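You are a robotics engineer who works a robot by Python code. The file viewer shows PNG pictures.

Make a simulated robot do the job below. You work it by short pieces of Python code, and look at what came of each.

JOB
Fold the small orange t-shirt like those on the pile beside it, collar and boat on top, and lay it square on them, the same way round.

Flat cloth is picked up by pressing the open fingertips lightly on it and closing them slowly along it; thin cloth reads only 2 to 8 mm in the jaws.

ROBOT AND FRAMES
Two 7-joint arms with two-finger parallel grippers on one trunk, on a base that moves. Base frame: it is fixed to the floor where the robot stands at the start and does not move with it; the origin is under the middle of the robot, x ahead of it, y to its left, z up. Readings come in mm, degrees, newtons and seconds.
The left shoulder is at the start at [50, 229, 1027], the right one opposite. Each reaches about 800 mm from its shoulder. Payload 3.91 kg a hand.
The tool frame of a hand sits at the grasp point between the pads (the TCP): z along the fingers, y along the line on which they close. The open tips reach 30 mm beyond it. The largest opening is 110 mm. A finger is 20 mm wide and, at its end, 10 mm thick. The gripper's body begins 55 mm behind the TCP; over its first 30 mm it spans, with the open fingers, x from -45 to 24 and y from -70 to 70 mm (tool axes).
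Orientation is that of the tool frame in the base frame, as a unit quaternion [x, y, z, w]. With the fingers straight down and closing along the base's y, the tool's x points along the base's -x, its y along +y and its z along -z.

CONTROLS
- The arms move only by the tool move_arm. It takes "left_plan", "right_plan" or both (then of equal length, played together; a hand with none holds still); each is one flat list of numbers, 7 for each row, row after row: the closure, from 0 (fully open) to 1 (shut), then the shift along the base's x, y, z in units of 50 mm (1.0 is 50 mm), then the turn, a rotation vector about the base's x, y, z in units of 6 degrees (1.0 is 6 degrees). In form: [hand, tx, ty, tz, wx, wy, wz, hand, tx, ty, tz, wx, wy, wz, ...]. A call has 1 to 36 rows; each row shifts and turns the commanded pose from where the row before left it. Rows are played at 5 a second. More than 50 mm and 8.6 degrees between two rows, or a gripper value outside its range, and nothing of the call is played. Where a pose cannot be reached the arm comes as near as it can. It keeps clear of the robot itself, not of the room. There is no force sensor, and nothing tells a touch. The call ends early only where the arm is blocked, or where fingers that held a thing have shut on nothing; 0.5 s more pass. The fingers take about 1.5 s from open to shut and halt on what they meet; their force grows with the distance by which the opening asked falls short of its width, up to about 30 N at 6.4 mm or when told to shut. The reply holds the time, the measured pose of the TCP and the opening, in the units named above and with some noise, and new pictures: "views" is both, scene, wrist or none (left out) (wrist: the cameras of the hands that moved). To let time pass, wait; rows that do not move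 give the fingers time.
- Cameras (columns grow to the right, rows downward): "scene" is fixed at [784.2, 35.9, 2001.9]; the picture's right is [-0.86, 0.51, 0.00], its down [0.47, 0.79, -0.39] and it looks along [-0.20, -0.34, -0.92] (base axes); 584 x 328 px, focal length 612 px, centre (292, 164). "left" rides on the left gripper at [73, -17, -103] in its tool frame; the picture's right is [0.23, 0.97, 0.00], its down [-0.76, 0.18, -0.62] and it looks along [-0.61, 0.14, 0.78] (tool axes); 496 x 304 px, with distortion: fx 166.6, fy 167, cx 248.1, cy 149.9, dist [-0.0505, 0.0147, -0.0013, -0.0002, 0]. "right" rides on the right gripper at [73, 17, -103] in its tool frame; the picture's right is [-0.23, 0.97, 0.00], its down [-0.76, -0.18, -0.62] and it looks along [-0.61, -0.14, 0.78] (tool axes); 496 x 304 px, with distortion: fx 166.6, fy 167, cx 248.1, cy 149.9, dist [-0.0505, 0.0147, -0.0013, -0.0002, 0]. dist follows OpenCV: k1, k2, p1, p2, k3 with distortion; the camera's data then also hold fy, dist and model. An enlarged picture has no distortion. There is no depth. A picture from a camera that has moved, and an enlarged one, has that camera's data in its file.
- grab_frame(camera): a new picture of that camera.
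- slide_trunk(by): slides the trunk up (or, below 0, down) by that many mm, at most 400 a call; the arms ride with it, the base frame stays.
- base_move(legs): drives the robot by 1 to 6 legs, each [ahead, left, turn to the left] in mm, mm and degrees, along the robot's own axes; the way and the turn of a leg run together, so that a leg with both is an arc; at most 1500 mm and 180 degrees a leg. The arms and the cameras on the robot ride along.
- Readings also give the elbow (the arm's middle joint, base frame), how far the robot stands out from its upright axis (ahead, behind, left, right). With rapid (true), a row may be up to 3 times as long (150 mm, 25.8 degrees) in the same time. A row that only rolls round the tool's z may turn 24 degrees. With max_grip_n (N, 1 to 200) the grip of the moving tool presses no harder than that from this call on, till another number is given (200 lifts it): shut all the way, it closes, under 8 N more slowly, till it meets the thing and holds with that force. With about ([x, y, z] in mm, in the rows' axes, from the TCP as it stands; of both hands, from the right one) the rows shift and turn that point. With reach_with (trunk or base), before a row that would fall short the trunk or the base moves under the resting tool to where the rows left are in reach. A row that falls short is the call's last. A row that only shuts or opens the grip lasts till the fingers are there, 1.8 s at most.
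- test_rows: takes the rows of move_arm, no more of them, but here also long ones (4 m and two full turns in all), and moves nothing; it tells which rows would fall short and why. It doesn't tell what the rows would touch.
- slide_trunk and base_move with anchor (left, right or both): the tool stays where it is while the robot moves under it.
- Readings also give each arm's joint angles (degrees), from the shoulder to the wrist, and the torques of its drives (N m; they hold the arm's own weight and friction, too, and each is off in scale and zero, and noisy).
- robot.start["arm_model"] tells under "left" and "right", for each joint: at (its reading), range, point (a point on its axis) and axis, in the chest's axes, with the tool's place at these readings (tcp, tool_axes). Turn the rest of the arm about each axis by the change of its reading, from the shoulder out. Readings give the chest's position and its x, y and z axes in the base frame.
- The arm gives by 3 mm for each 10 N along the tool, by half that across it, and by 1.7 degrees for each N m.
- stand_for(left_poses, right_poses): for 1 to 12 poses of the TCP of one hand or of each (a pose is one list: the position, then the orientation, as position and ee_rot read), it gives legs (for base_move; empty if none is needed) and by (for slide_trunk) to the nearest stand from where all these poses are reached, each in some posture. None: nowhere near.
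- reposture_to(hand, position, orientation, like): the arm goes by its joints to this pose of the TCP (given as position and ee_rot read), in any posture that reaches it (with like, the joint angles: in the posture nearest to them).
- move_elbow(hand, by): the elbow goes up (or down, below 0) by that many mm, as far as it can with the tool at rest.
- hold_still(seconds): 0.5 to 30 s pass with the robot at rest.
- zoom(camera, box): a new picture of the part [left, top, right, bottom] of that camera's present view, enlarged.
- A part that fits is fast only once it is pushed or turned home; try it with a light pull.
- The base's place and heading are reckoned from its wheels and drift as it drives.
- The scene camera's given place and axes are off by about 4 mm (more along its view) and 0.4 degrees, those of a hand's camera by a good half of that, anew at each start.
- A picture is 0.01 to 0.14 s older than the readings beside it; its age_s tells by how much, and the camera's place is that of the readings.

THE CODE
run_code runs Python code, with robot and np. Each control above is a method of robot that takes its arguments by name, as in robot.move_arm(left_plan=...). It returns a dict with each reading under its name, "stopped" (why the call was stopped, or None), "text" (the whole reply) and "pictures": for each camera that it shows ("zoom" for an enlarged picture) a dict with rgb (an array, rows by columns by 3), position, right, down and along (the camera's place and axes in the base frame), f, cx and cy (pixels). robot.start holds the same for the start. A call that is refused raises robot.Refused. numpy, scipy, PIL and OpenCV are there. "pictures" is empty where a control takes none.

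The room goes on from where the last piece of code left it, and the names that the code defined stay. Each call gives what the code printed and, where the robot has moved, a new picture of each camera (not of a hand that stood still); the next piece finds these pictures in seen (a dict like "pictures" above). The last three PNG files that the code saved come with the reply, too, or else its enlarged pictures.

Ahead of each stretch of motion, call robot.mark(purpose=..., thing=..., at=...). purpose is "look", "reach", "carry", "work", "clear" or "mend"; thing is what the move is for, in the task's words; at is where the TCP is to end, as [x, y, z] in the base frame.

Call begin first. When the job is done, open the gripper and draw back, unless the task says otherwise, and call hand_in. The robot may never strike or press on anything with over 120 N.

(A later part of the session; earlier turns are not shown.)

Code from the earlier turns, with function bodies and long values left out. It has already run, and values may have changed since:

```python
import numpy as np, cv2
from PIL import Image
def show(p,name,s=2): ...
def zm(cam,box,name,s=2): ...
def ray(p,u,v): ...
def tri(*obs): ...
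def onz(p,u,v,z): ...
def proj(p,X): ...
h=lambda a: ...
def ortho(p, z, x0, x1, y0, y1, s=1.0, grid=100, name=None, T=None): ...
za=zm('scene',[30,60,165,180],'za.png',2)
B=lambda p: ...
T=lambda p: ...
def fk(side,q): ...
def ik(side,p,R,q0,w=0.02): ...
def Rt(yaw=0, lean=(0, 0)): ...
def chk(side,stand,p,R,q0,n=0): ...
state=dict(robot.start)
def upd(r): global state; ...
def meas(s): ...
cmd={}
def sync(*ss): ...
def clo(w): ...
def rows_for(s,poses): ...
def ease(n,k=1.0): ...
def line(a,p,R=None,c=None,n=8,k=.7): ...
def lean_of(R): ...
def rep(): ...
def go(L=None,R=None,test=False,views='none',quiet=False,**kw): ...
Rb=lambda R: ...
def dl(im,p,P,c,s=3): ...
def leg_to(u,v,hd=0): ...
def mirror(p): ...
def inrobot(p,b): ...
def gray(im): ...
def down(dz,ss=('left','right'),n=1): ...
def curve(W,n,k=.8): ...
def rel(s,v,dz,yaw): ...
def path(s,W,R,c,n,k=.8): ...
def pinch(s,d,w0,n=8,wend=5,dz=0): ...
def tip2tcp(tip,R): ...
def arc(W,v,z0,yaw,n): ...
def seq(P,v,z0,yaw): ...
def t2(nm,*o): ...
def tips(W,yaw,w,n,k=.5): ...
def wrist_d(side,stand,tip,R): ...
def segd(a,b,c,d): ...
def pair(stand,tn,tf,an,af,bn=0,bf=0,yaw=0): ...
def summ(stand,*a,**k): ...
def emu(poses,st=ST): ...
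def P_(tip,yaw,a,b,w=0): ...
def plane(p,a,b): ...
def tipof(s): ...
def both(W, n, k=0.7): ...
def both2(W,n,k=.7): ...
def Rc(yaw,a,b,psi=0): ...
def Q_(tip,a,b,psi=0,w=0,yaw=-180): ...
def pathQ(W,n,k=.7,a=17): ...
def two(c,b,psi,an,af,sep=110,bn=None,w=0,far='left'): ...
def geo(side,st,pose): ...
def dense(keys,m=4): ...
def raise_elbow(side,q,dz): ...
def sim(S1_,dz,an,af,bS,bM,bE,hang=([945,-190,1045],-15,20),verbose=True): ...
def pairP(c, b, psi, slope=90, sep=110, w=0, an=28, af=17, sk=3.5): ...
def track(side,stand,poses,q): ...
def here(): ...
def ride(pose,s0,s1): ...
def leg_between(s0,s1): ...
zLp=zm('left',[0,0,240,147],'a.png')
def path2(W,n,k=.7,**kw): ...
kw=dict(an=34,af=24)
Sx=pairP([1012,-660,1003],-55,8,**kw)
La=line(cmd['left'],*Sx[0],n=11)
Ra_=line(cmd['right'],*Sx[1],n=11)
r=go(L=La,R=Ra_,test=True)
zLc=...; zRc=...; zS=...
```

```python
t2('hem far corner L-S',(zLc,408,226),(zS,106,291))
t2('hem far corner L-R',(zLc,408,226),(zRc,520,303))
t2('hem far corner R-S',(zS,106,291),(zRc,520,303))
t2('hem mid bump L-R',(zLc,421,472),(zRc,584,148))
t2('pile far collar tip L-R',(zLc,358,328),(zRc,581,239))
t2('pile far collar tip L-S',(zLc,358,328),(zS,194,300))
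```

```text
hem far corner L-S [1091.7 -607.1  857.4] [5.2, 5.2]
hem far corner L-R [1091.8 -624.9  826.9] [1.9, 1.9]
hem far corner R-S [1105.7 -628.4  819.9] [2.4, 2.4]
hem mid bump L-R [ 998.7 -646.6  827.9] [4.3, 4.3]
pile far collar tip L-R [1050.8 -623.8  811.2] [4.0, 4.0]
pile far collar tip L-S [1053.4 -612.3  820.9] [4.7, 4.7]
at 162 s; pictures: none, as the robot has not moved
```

```python
def path3(W,n,k=.7):
    o=[pairP(p[:3],p[3],p[4],p[5],an=p[6],af=p[7]) for p in curve(W,n,k)];return [x[0] for x in o],[x[1] for x in o]
for bE,anE,afE in((-35,33,21),(-28,33,21),(-22,33,21),(-15,34,22)):
    Lb,Rb2=path3([[1012,-660,1003,-55,8,90,34,24],[1010,-650,984,-55,8,85,34,24],[1004,-610,970,-50,8,70,34,24],[995,-540,938,-50+(bE+50)*.45,8,45,34,23],[986,-480,889,-50+(bE+50)*.8,8,22,anE,afE+1],[981,-442,846,bE,8,5,anE,afE]],20)
    r=go(L=Lb,R=Rb2,test=True)
    if 'every row' in r['text']:break
print(bE,min(x[2][1] for x in track('right',here(),Rb2[::3],state['right_joint angles'])))
if 'every row' in r['text']:
    go(L=Lb,R=Rb2);print(state['stands out'])
    zLc=zm('left',[180,0,496,194],'a.png');zRc=zm('right',[0,0,340,208],'b.png');zS=zm('scene',[20,50,200,190],'c.png')
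```

```text
every row is in reach
-35 -627.3202858664099
left p [1022.  -423.3  867.3] err [-1.   0.1  1. ] rot err [-0.1  0.1  0.1] w 6.7 q [93.1, 36.6, -118.3, 70.9, -93.7, 27.4, 85.6] tau [15.49, 1.27, 5.96, -0.98, -0.01, -0.45, -0.05] elb [ 784.1 -104.3 1131.1]
right p [ 907.3 -433.6  870. ] err [-0.6  0.6  0.8] rot err [-0.3 -0.   0. ] w 7.2 q [79.5, -23.5, -104.0, 46.0, -138.8, 70.6, -141.6] tau [12.67, -2.32, 3.4, 0.5, -0.67, -0.29, 0.02] elb [ 563.5 -539.  1071. ]
base [ 321.4 -308.5] -28.2 chest z 1126.0 t 166.0 stopped None
[700.0, 300.0, 470.0, 300.0]
at 166 s; pictures: scene, right, left, a.png, b.png, c.png
```

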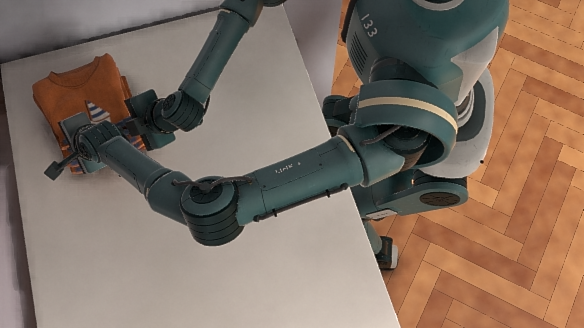

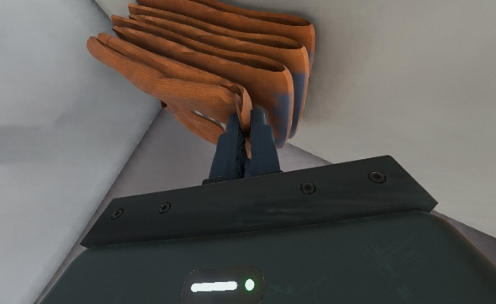

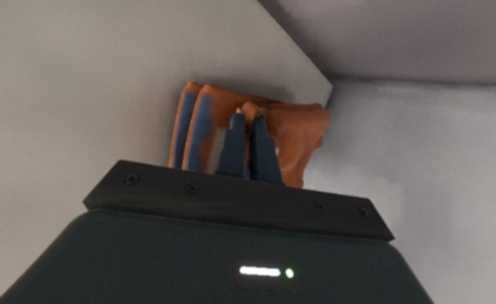

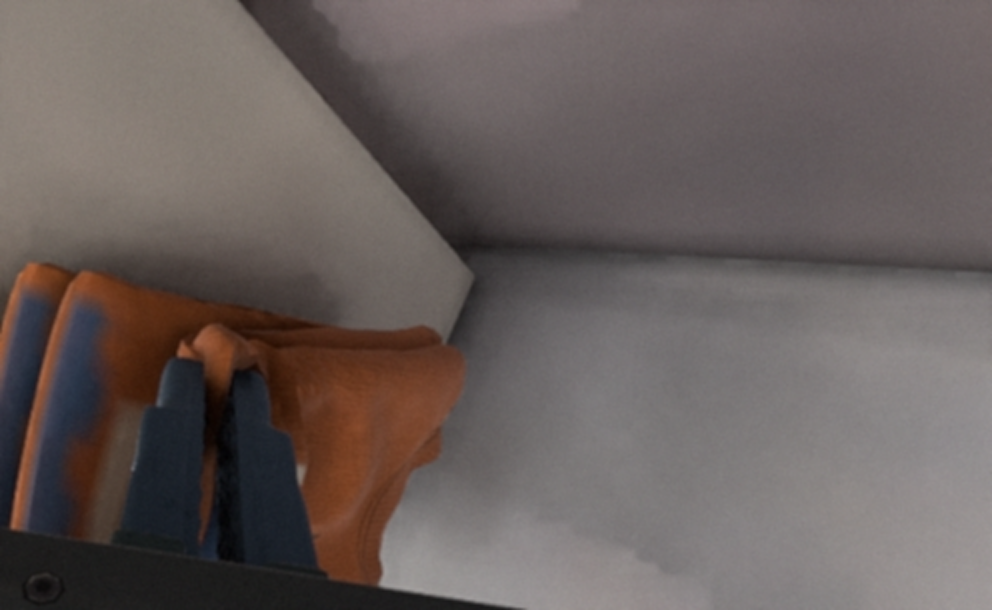

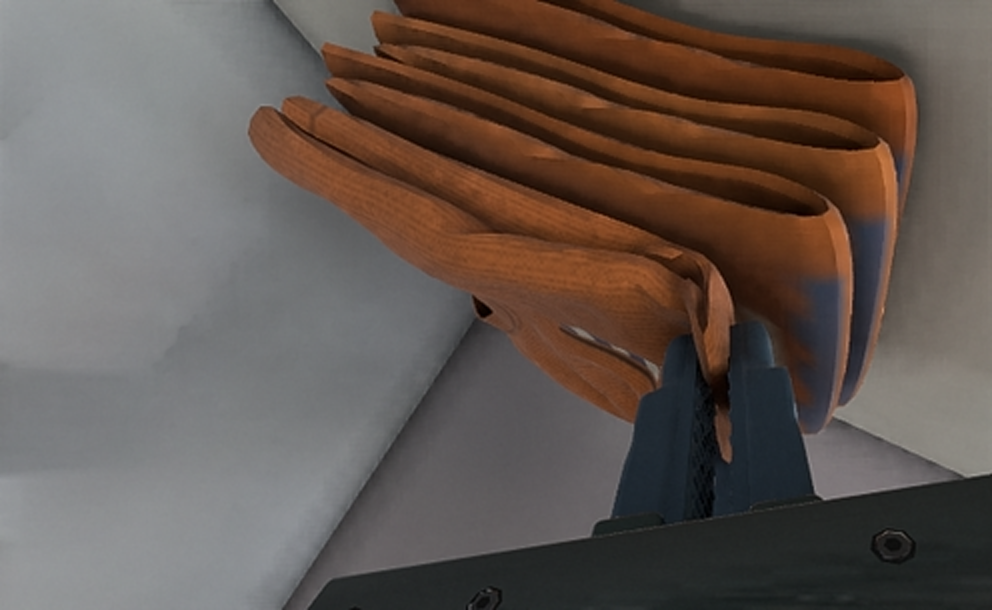

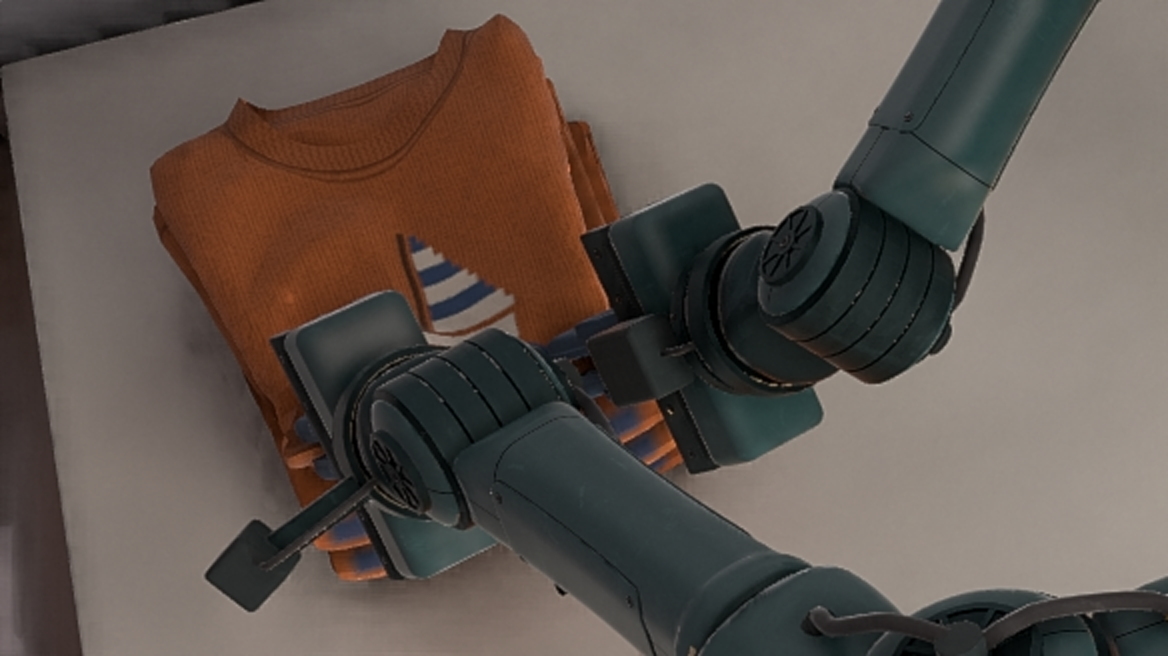

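```python
PILE=np.array([[888,-420],[975,-399],[1061,-397],[1093,-587],[1067,-604],[1058,-615],[1010,-609],[959,-629],[948,-620],[914,-614],[888,-420]],float)
def over(p,z,name,off=(0,0),s=3.2):
    im=ortho(p,z,850,1130,-680,-370,s,grid=50,T=B);P=PILE+off
    cv2.polylines(im,[np.c_[(-370-P[:,1])*s,(1130-P[:,0])*s].astype(np.int32)],False,(0,255,0),1)
    Image.fromarray(im).save(name)
over(zS,838,'a.png')
t2('near shoulder R-S',(zRc,262,110),(zS,500,15))
t2('far shoulder L-S',(zLc,462,352),(zS,152,168))
t2('far collar tip L-S',(zLc,438,458),(zS,240,100))
t2('far collar tip R-S',(zRc,482,320),(zS,240,100))
t2('far hem corner L-S',(zLc,425,328),(zS,155,210))
```

```text
near shoulder R-S [ 920.5 -642.3  837.2] [7.3, 7.3]
far shoulder L-S [1092.4 -600.4  837.6] [4.2, 4.2]
far collar tip L-S [1041.5 -617.3  843.8] [8.9, 8.9]
far collar tip R-S [1047.3 -624.1  847.4] [5.2, 5.2]
far hem corner L-S [1099.2 -590.5  818.6] [4.6, 4.6]
at 166 s; pictures: a.png
```

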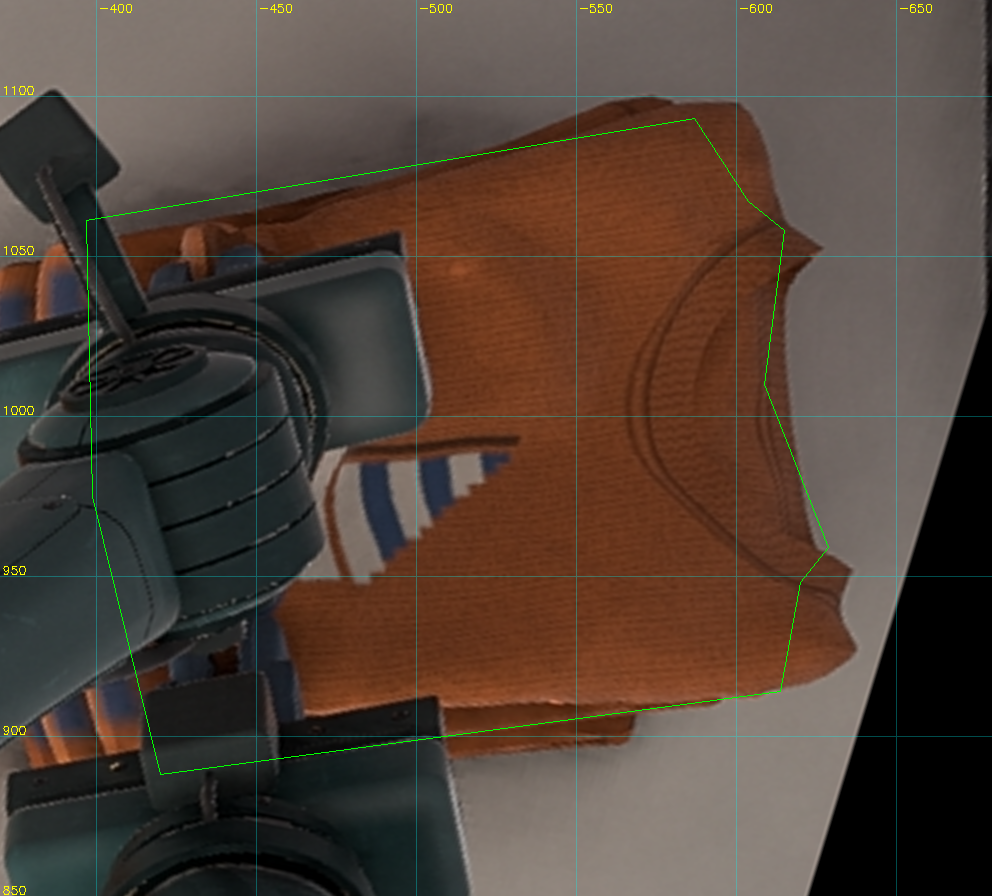

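```python
Lb,Rb2=path3([[981,-442,846,-35,8,5,33,21],[975,-429,844,-26,8,5,33,20]],5)
r=go(L=Lb,R=Rb2,test=True)
if 'every row' in r['text']:
    go(L=Lb,R=Rb2)
    zRc=zm('right',[0,0,340,208],'b.png');zS=zm('scene',[20,50,200,190],'c.png');over(zS,838,'a.png')
```

```text
every row is in reach
left p [1017.8 -414.2  867.9] err [-0.3 -0.3  1.2] rot err [-0.1  0.   0.2] w 6.5 q [95.2, 34.4, -119.3, 69.6, -91.0, 36.8, 81.9] tau [15.74, 0.34, 5.55, -1.08, -0.09, -0.2, 0.04] elb [ 783.8 -115.8 1139.9]
right p [ 901.8 -424.2  869.7] err [-0.5  0.4  0.5] rot err [ 0.1  0.2 -0.2] w 7.0 q [79.6, -20.0, -99.7, 50.5, -135.0, 68.4, -140.2] tau [13.0, -2.95, 3.89, 0.38, -0.4, -0.2, -0.04] elb [ 562.  -557.7 1071.1]
base [ 321.4 -308.5] -28.2 chest z 1126.0 t 167.5 stopped None
at 167 s; pictures: scene, right, left, b.png, c.png, a.png
```

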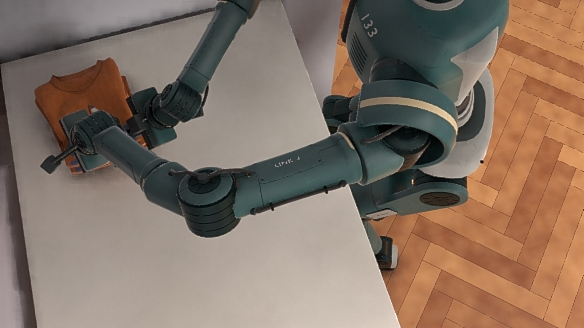

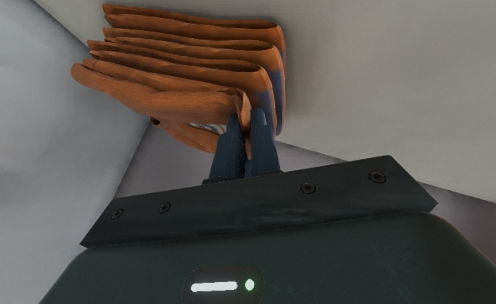

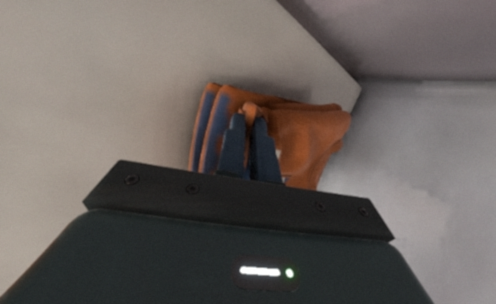

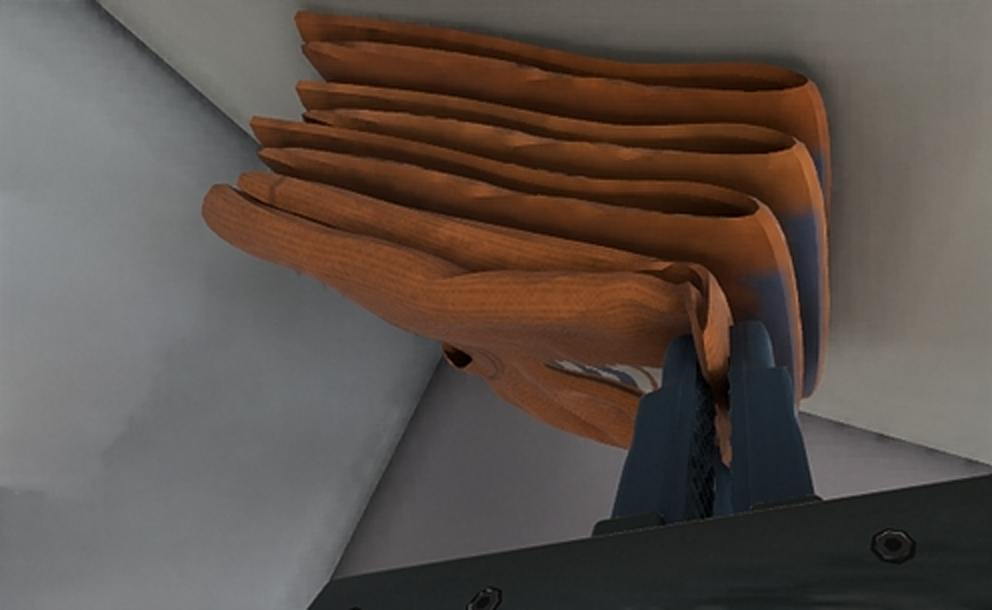

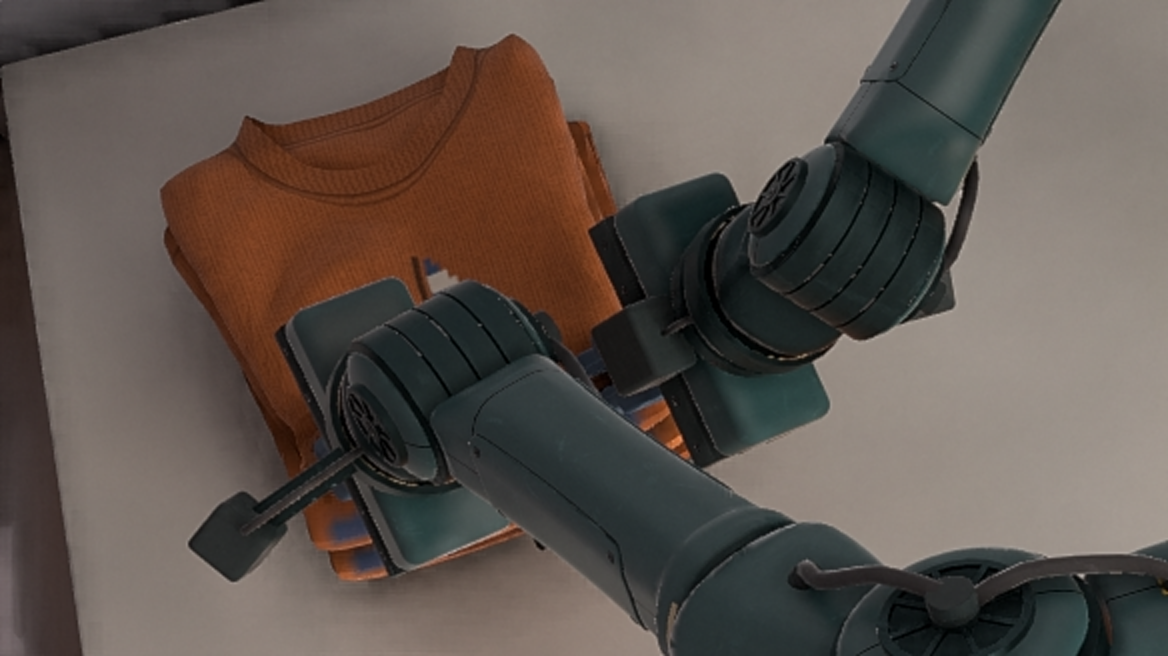

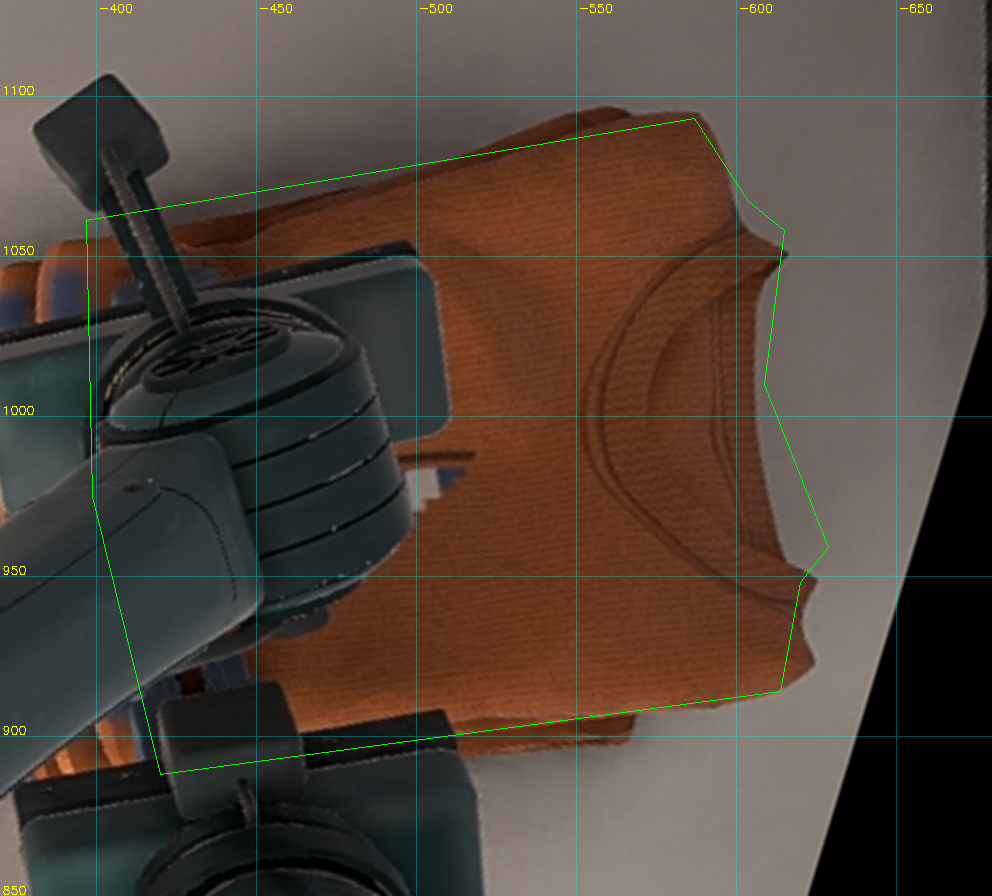

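```python
dv=np.array([-.139,.990,0]);Lb=[];Rb2=[]
for s,z,b,w in((4,843,-22,16),(9,843,-17,26),(14,843,-13,36),(22,844,-9,39),(31,846,-5,39),(38,852,-2,39),(42,866,0,39),(44,890,0,43),(46,915,0,47),(48,930,0,50)):
    c=np.array([975,-429,0])+s*dv;c[2]=z
    l,r_=pairP(c,b,8,5,w=w,an=33,af=20);Lb.append(l);Rb2.append(r_)
r=go(L=Lb,R=Rb2,test=True)
print(min(x[2][1] for x in track('right',here(),Rb2[::2],state['right_joint angles'])))
if 'every row' in r['text']:
    robot.mark(purpose='clear',thing='folded t-shirt on the pile',at=list(B(Lb[-1][0])))
    go(L=Lb,R=Rb2)
    zLc=zm('left',[200,20,496,200],'a.png');zRc=zm('right',[0,0,300,184],'b.png');zS=zm('scene',[20,50,200,190],'c.png')
```

```text
every row is in reach
-591.9399505737849
left p [1012.1 -379.2  957.1] err [-1.  -0.5  1.5] rot err [-0.1 -0.2 -0.3] w 50.6 q [107.5, 27.1, -123.0, 64.4, -84.3, 68.1, 71.7] tau [16.17, -0.08, 5.44, -2.49, -0.22, -0.07, 0.0] elb [ 775.5 -149.6 1202. ]
right p [ 896.9 -387.4  958.6] err [-0.3  0.5  0.8] rot err [ 0.2 -0.1 -0. ] w 50.0 q [84.6, -13.8, -83.6, 58.2, -118.5, 66.8, -141.2] tau [13.56, -1.82, 4.85, 1.16, -0.32, -0.55, -0.04] elb [ 561.4 -592.9 1100.9]
base [ 321.4 -308.5] -28.2 chest z 1126.8 t 170.0 stopped None
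at 170 s; pictures: scene, right, left, a.png, b.png, c.png
```

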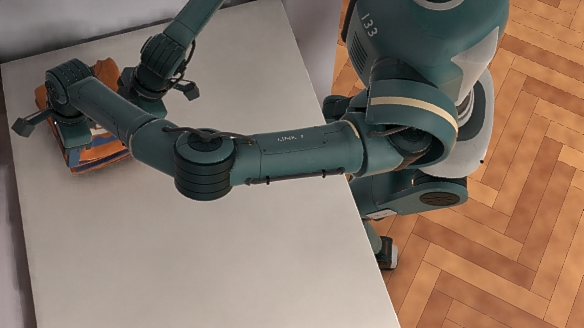

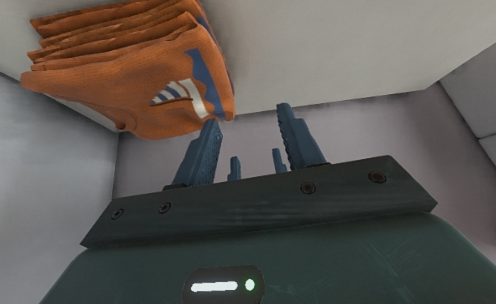

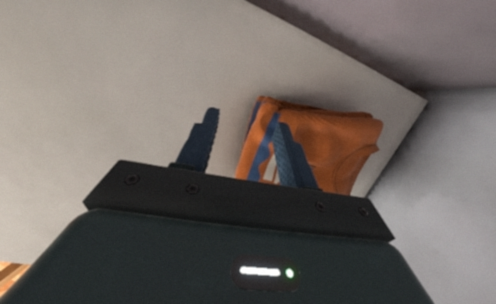

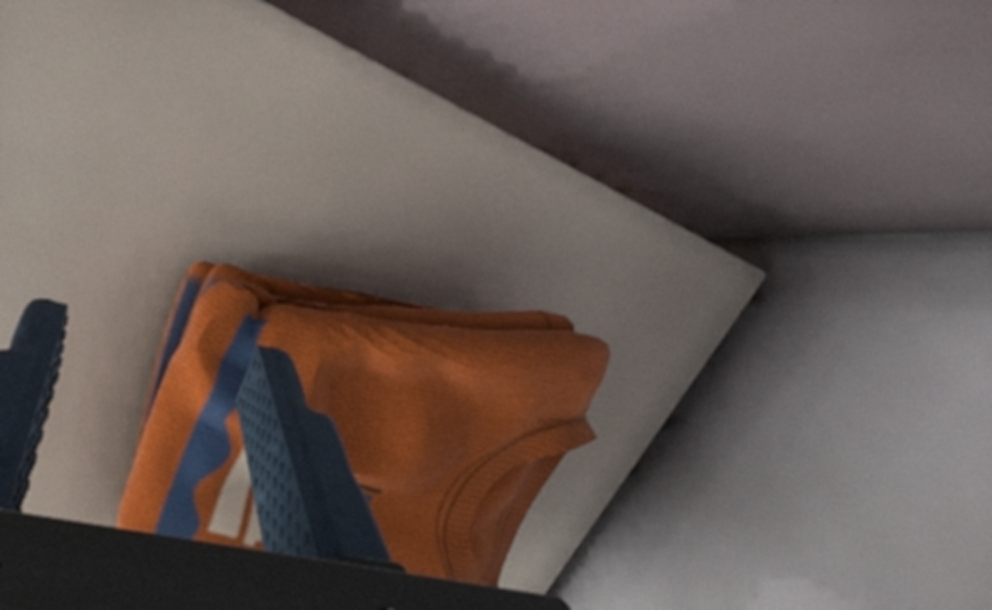

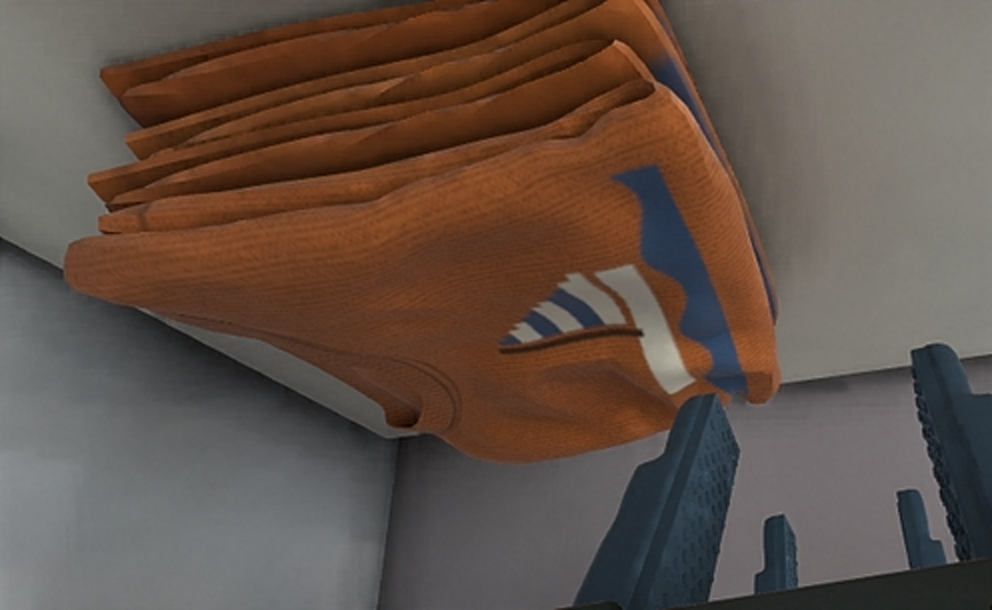

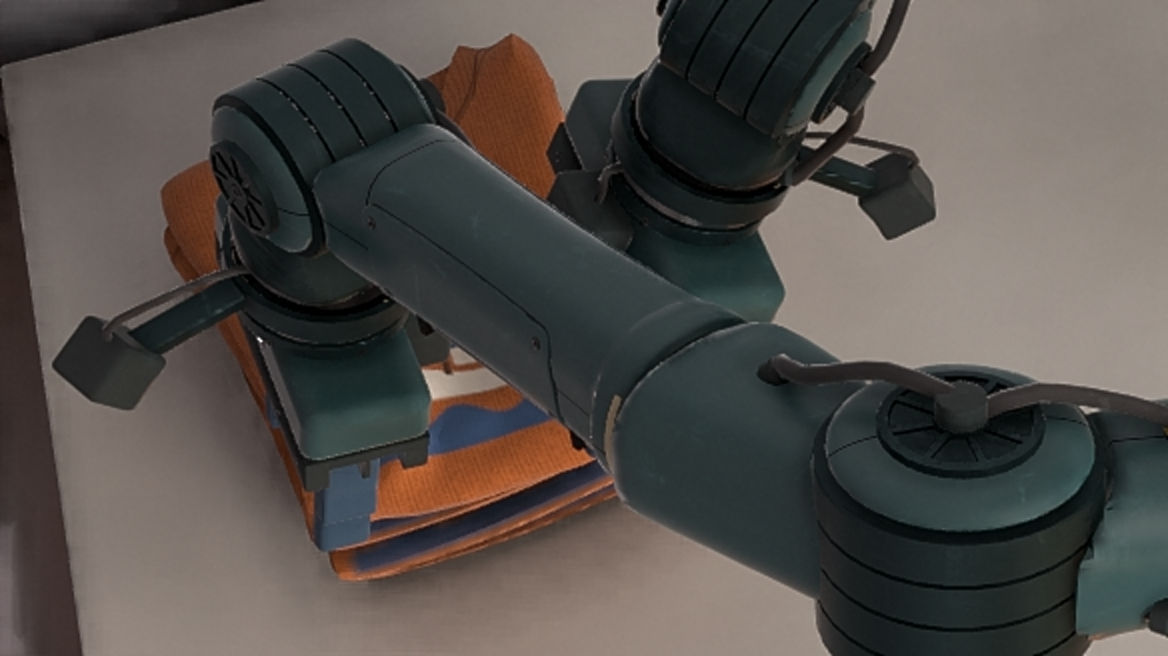

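```python
pl=Q_([900,-170,975],10,0,0,80,yaw=180);pr=Q_([800,-370,960],22,-5,0,80,yaw=0)
Lp=line(cmd['left'],*pl,n=10);Rp=line(cmd['right'],*pr,n=10)
tr_=track('right',here(),Rp[1::2],state['right_joint angles']);print([x[2] for x in tr_])
r=go(L=Lp,R=Rp,test=True)
if 'every row' in r['text'] and min(x[2][1] for x in tr_)>-650:
    robot.mark(purpose='clear',thing='folded t-shirt on the pile',at=list(B(pl[0])))
    go(L=Lp,R=Rp)
    zRc=zm('right',[0,40,220,200],'b.png');zS=zm('scene',[20,45,180,185],'c.png');over(zS,836,'a.png')
```

```text
[array([ 560.8, -595.9, 1104.6]), array([ 560. , -601.7, 1111.3]), array([ 559.5, -605.2, 1119.1]), array([ 559.4, -606. , 1125.3]), array([ 559.5, -605.6, 1128.4])]
every row is in reach
left p [ 894.1 -169.8 1005.6] err [-0.6  0.2  1.1] rot err [-0.1 -0.3 -0. ] w 79.6 q [126.6, 72.9, -120.8, 107.4, -87.8, 86.0, 60.3] tau [9.06, -5.06, 6.72, -0.92, -0.04, -0.04, 0.01] elb [ 693.5   80.6 1182. ]
right p [ 788.6 -367.   988.3] err [-0.1  0.6  0.6] rot err [ 0.  -0.1 -0. ] w 78.8 q [89.2, -11.5, -82.3, 79.0, -113.9, 90.9, -120.5] tau [12.21, -1.08, 5.71, 0.29, -0.33, -0.19, -0.11] elb [ 560.4 -605.5 1125.1]
base [ 321.4 -308.5] -28.2 chest z 1126.3 t 172.3 stopped None
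at 172 s; pictures: scene, right, left, b.png, c.png, a.png
```

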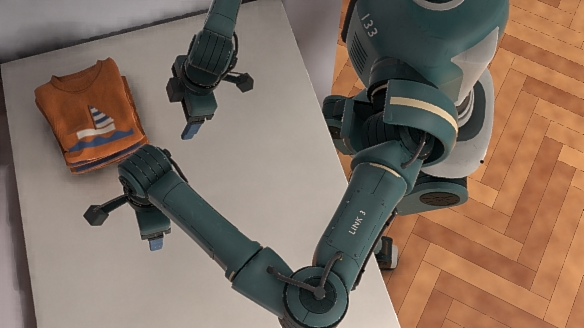

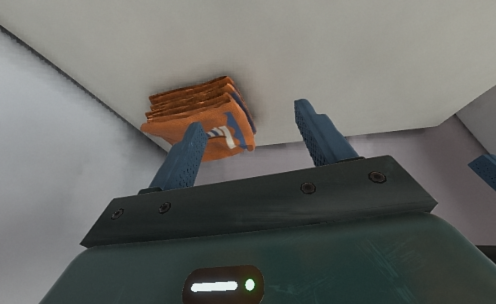

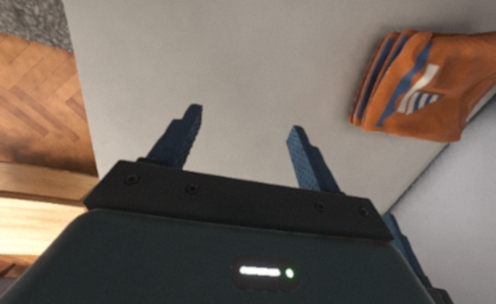

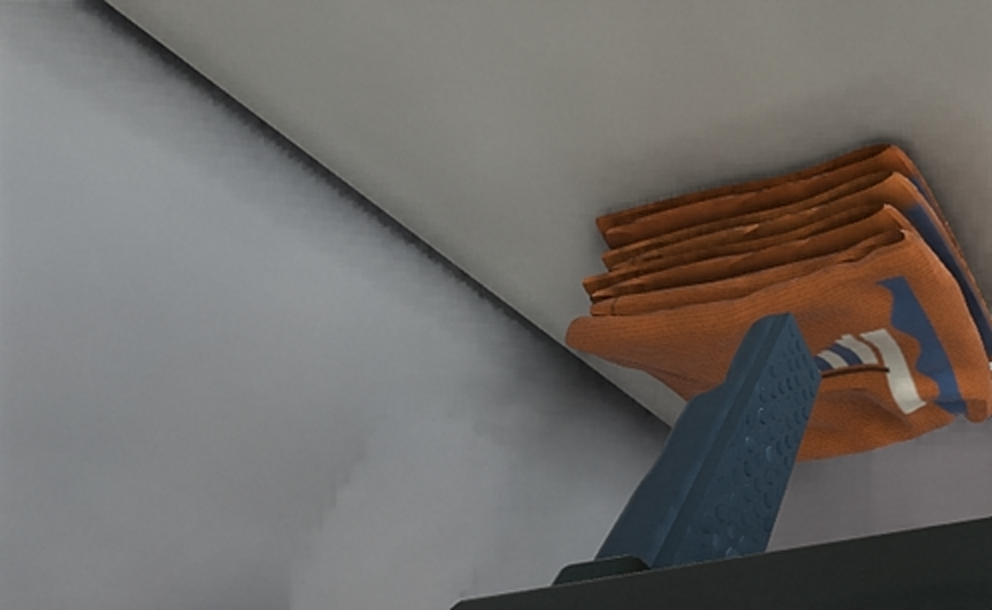

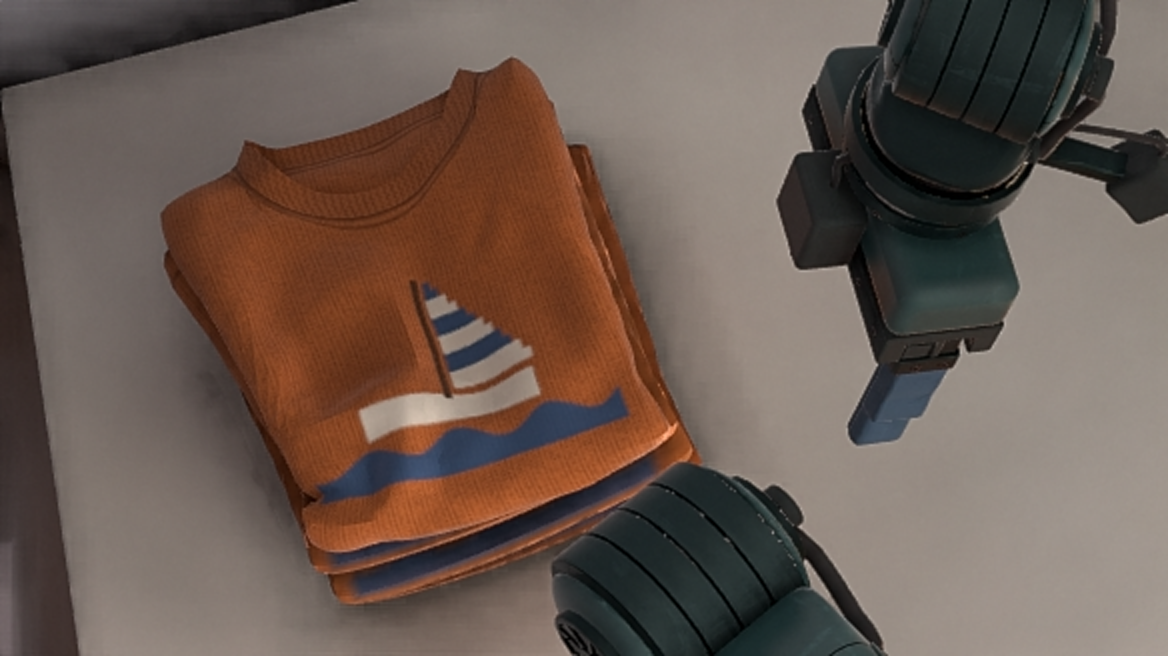

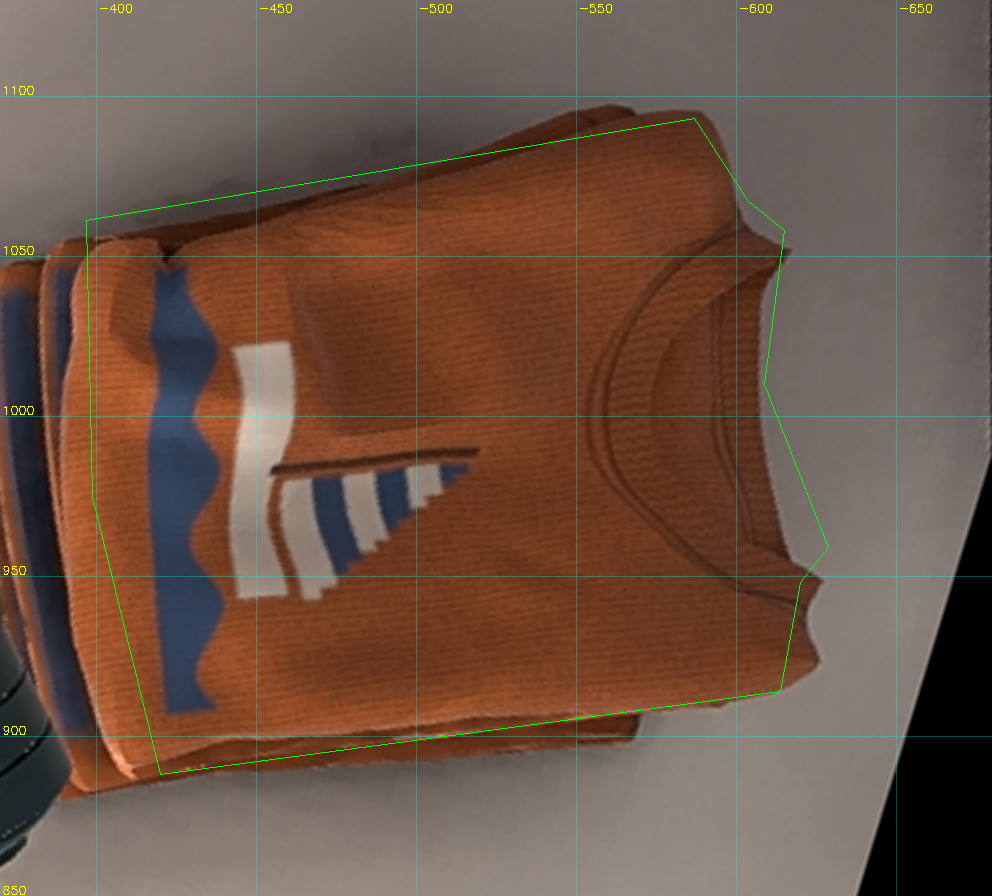

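```python
zLd=zm('left',[340,15,496,150],'a.png');zRd=zm('right',[130,65,270,170],'b.png')
zS2=zm('scene',[30,60,165,180],'tmp.png')
Image.fromarray(cv2.resize(cv2.addWeighted(zS2['rgb'],.5,za['rgb'],.5,0),None,fx=2,fy=2,interpolation=cv2.INTER_CUBIC)).save('c.png')
```

```text
at 172 s; pictures: b.png, tmp.png, c.png
```

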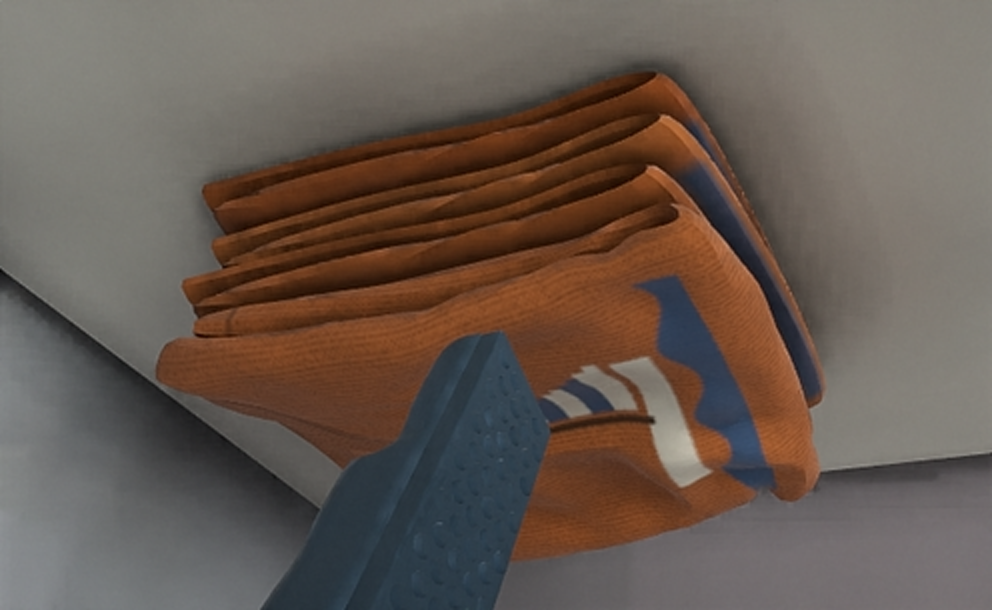

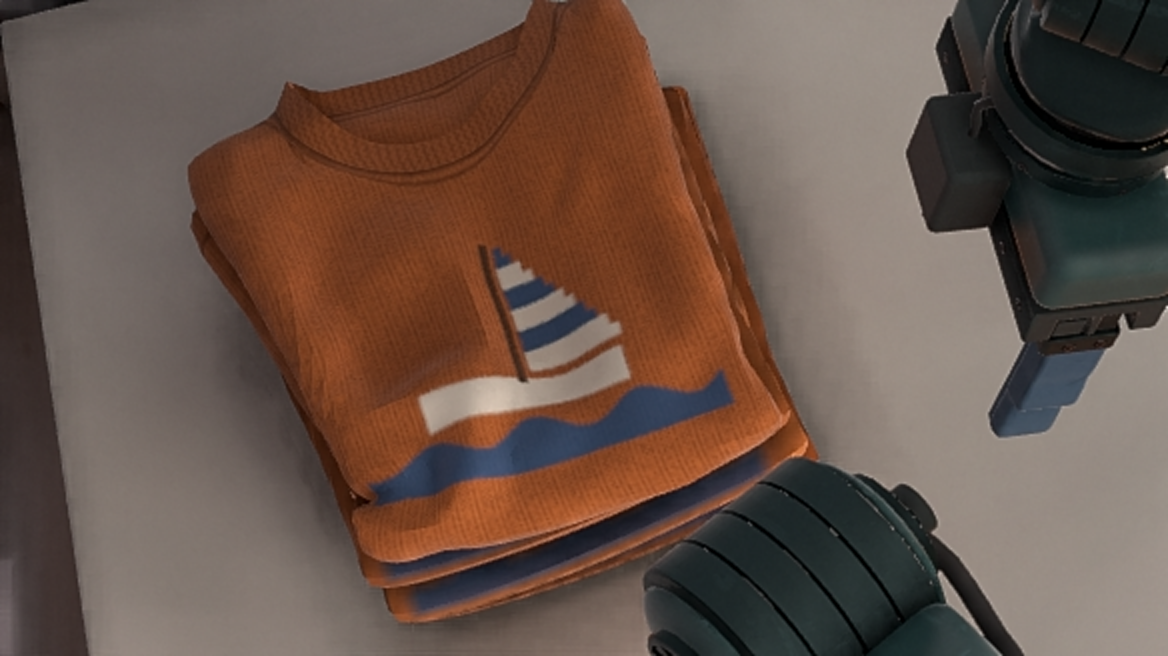

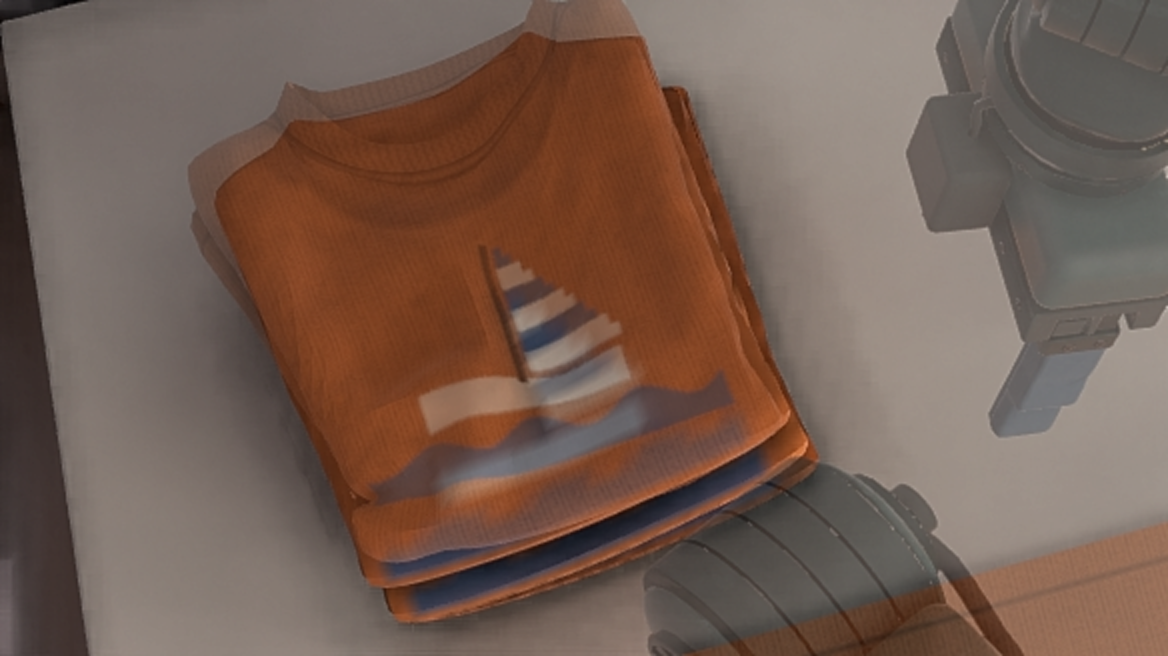

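```python
t2('wave near',(zRd,677,277),(zS2,733,403))
t2('hull near',(zRd,648,357),(zS2,630,376))
t2('mast foot',(zRd,654,420),(zS2,524,381))
t2('hull far',(zRd,712,471),(zS2,430,434))
t2('near shoulder',(zRd,157,372),(zS2,612,-12))
t2('old top corner',(zRd,655,168),(zS2,790,412))
show(zLd,'a.png')
```

```text
wave near [ 907.  -423.5  841. ] [3.9, 3.9]
hull near [ 942.1 -445.   844.3] [4.2, 4.2]
mast foot [ 981.5 -455.5  844.4] [4.8, 4.8]
hull far [1019.2 -441.7  848.1] [5.0, 5.0]
near shoulder [ 913.4 -622.4  845.3] [6.1, 6.1]
old top corner [ 890.3 -428.9  808.6] [2.3, 2.3]
at 172 s; pictures: a.png
```

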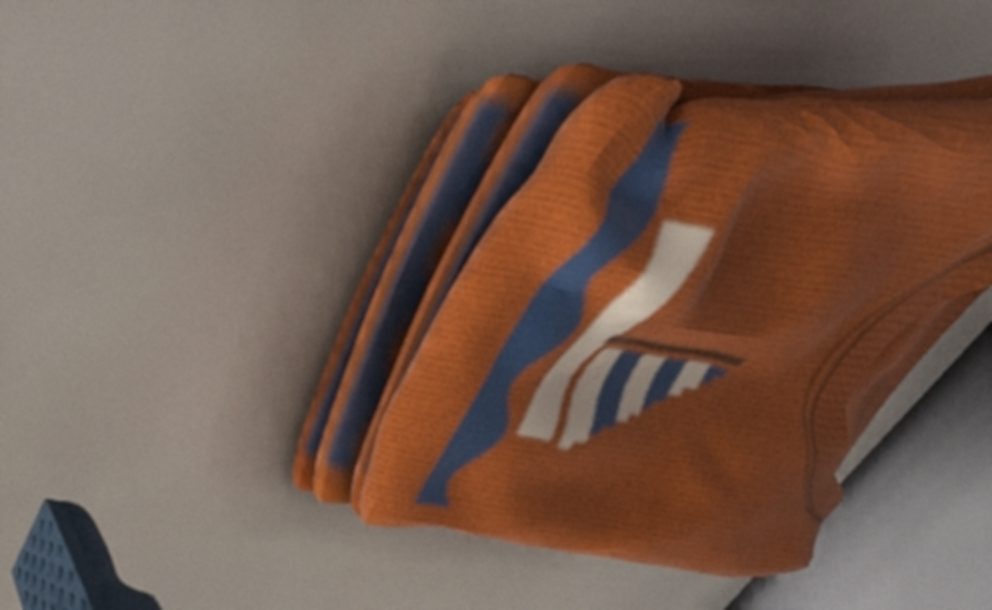

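Request:
hand_in()

```text
Handed in.
```

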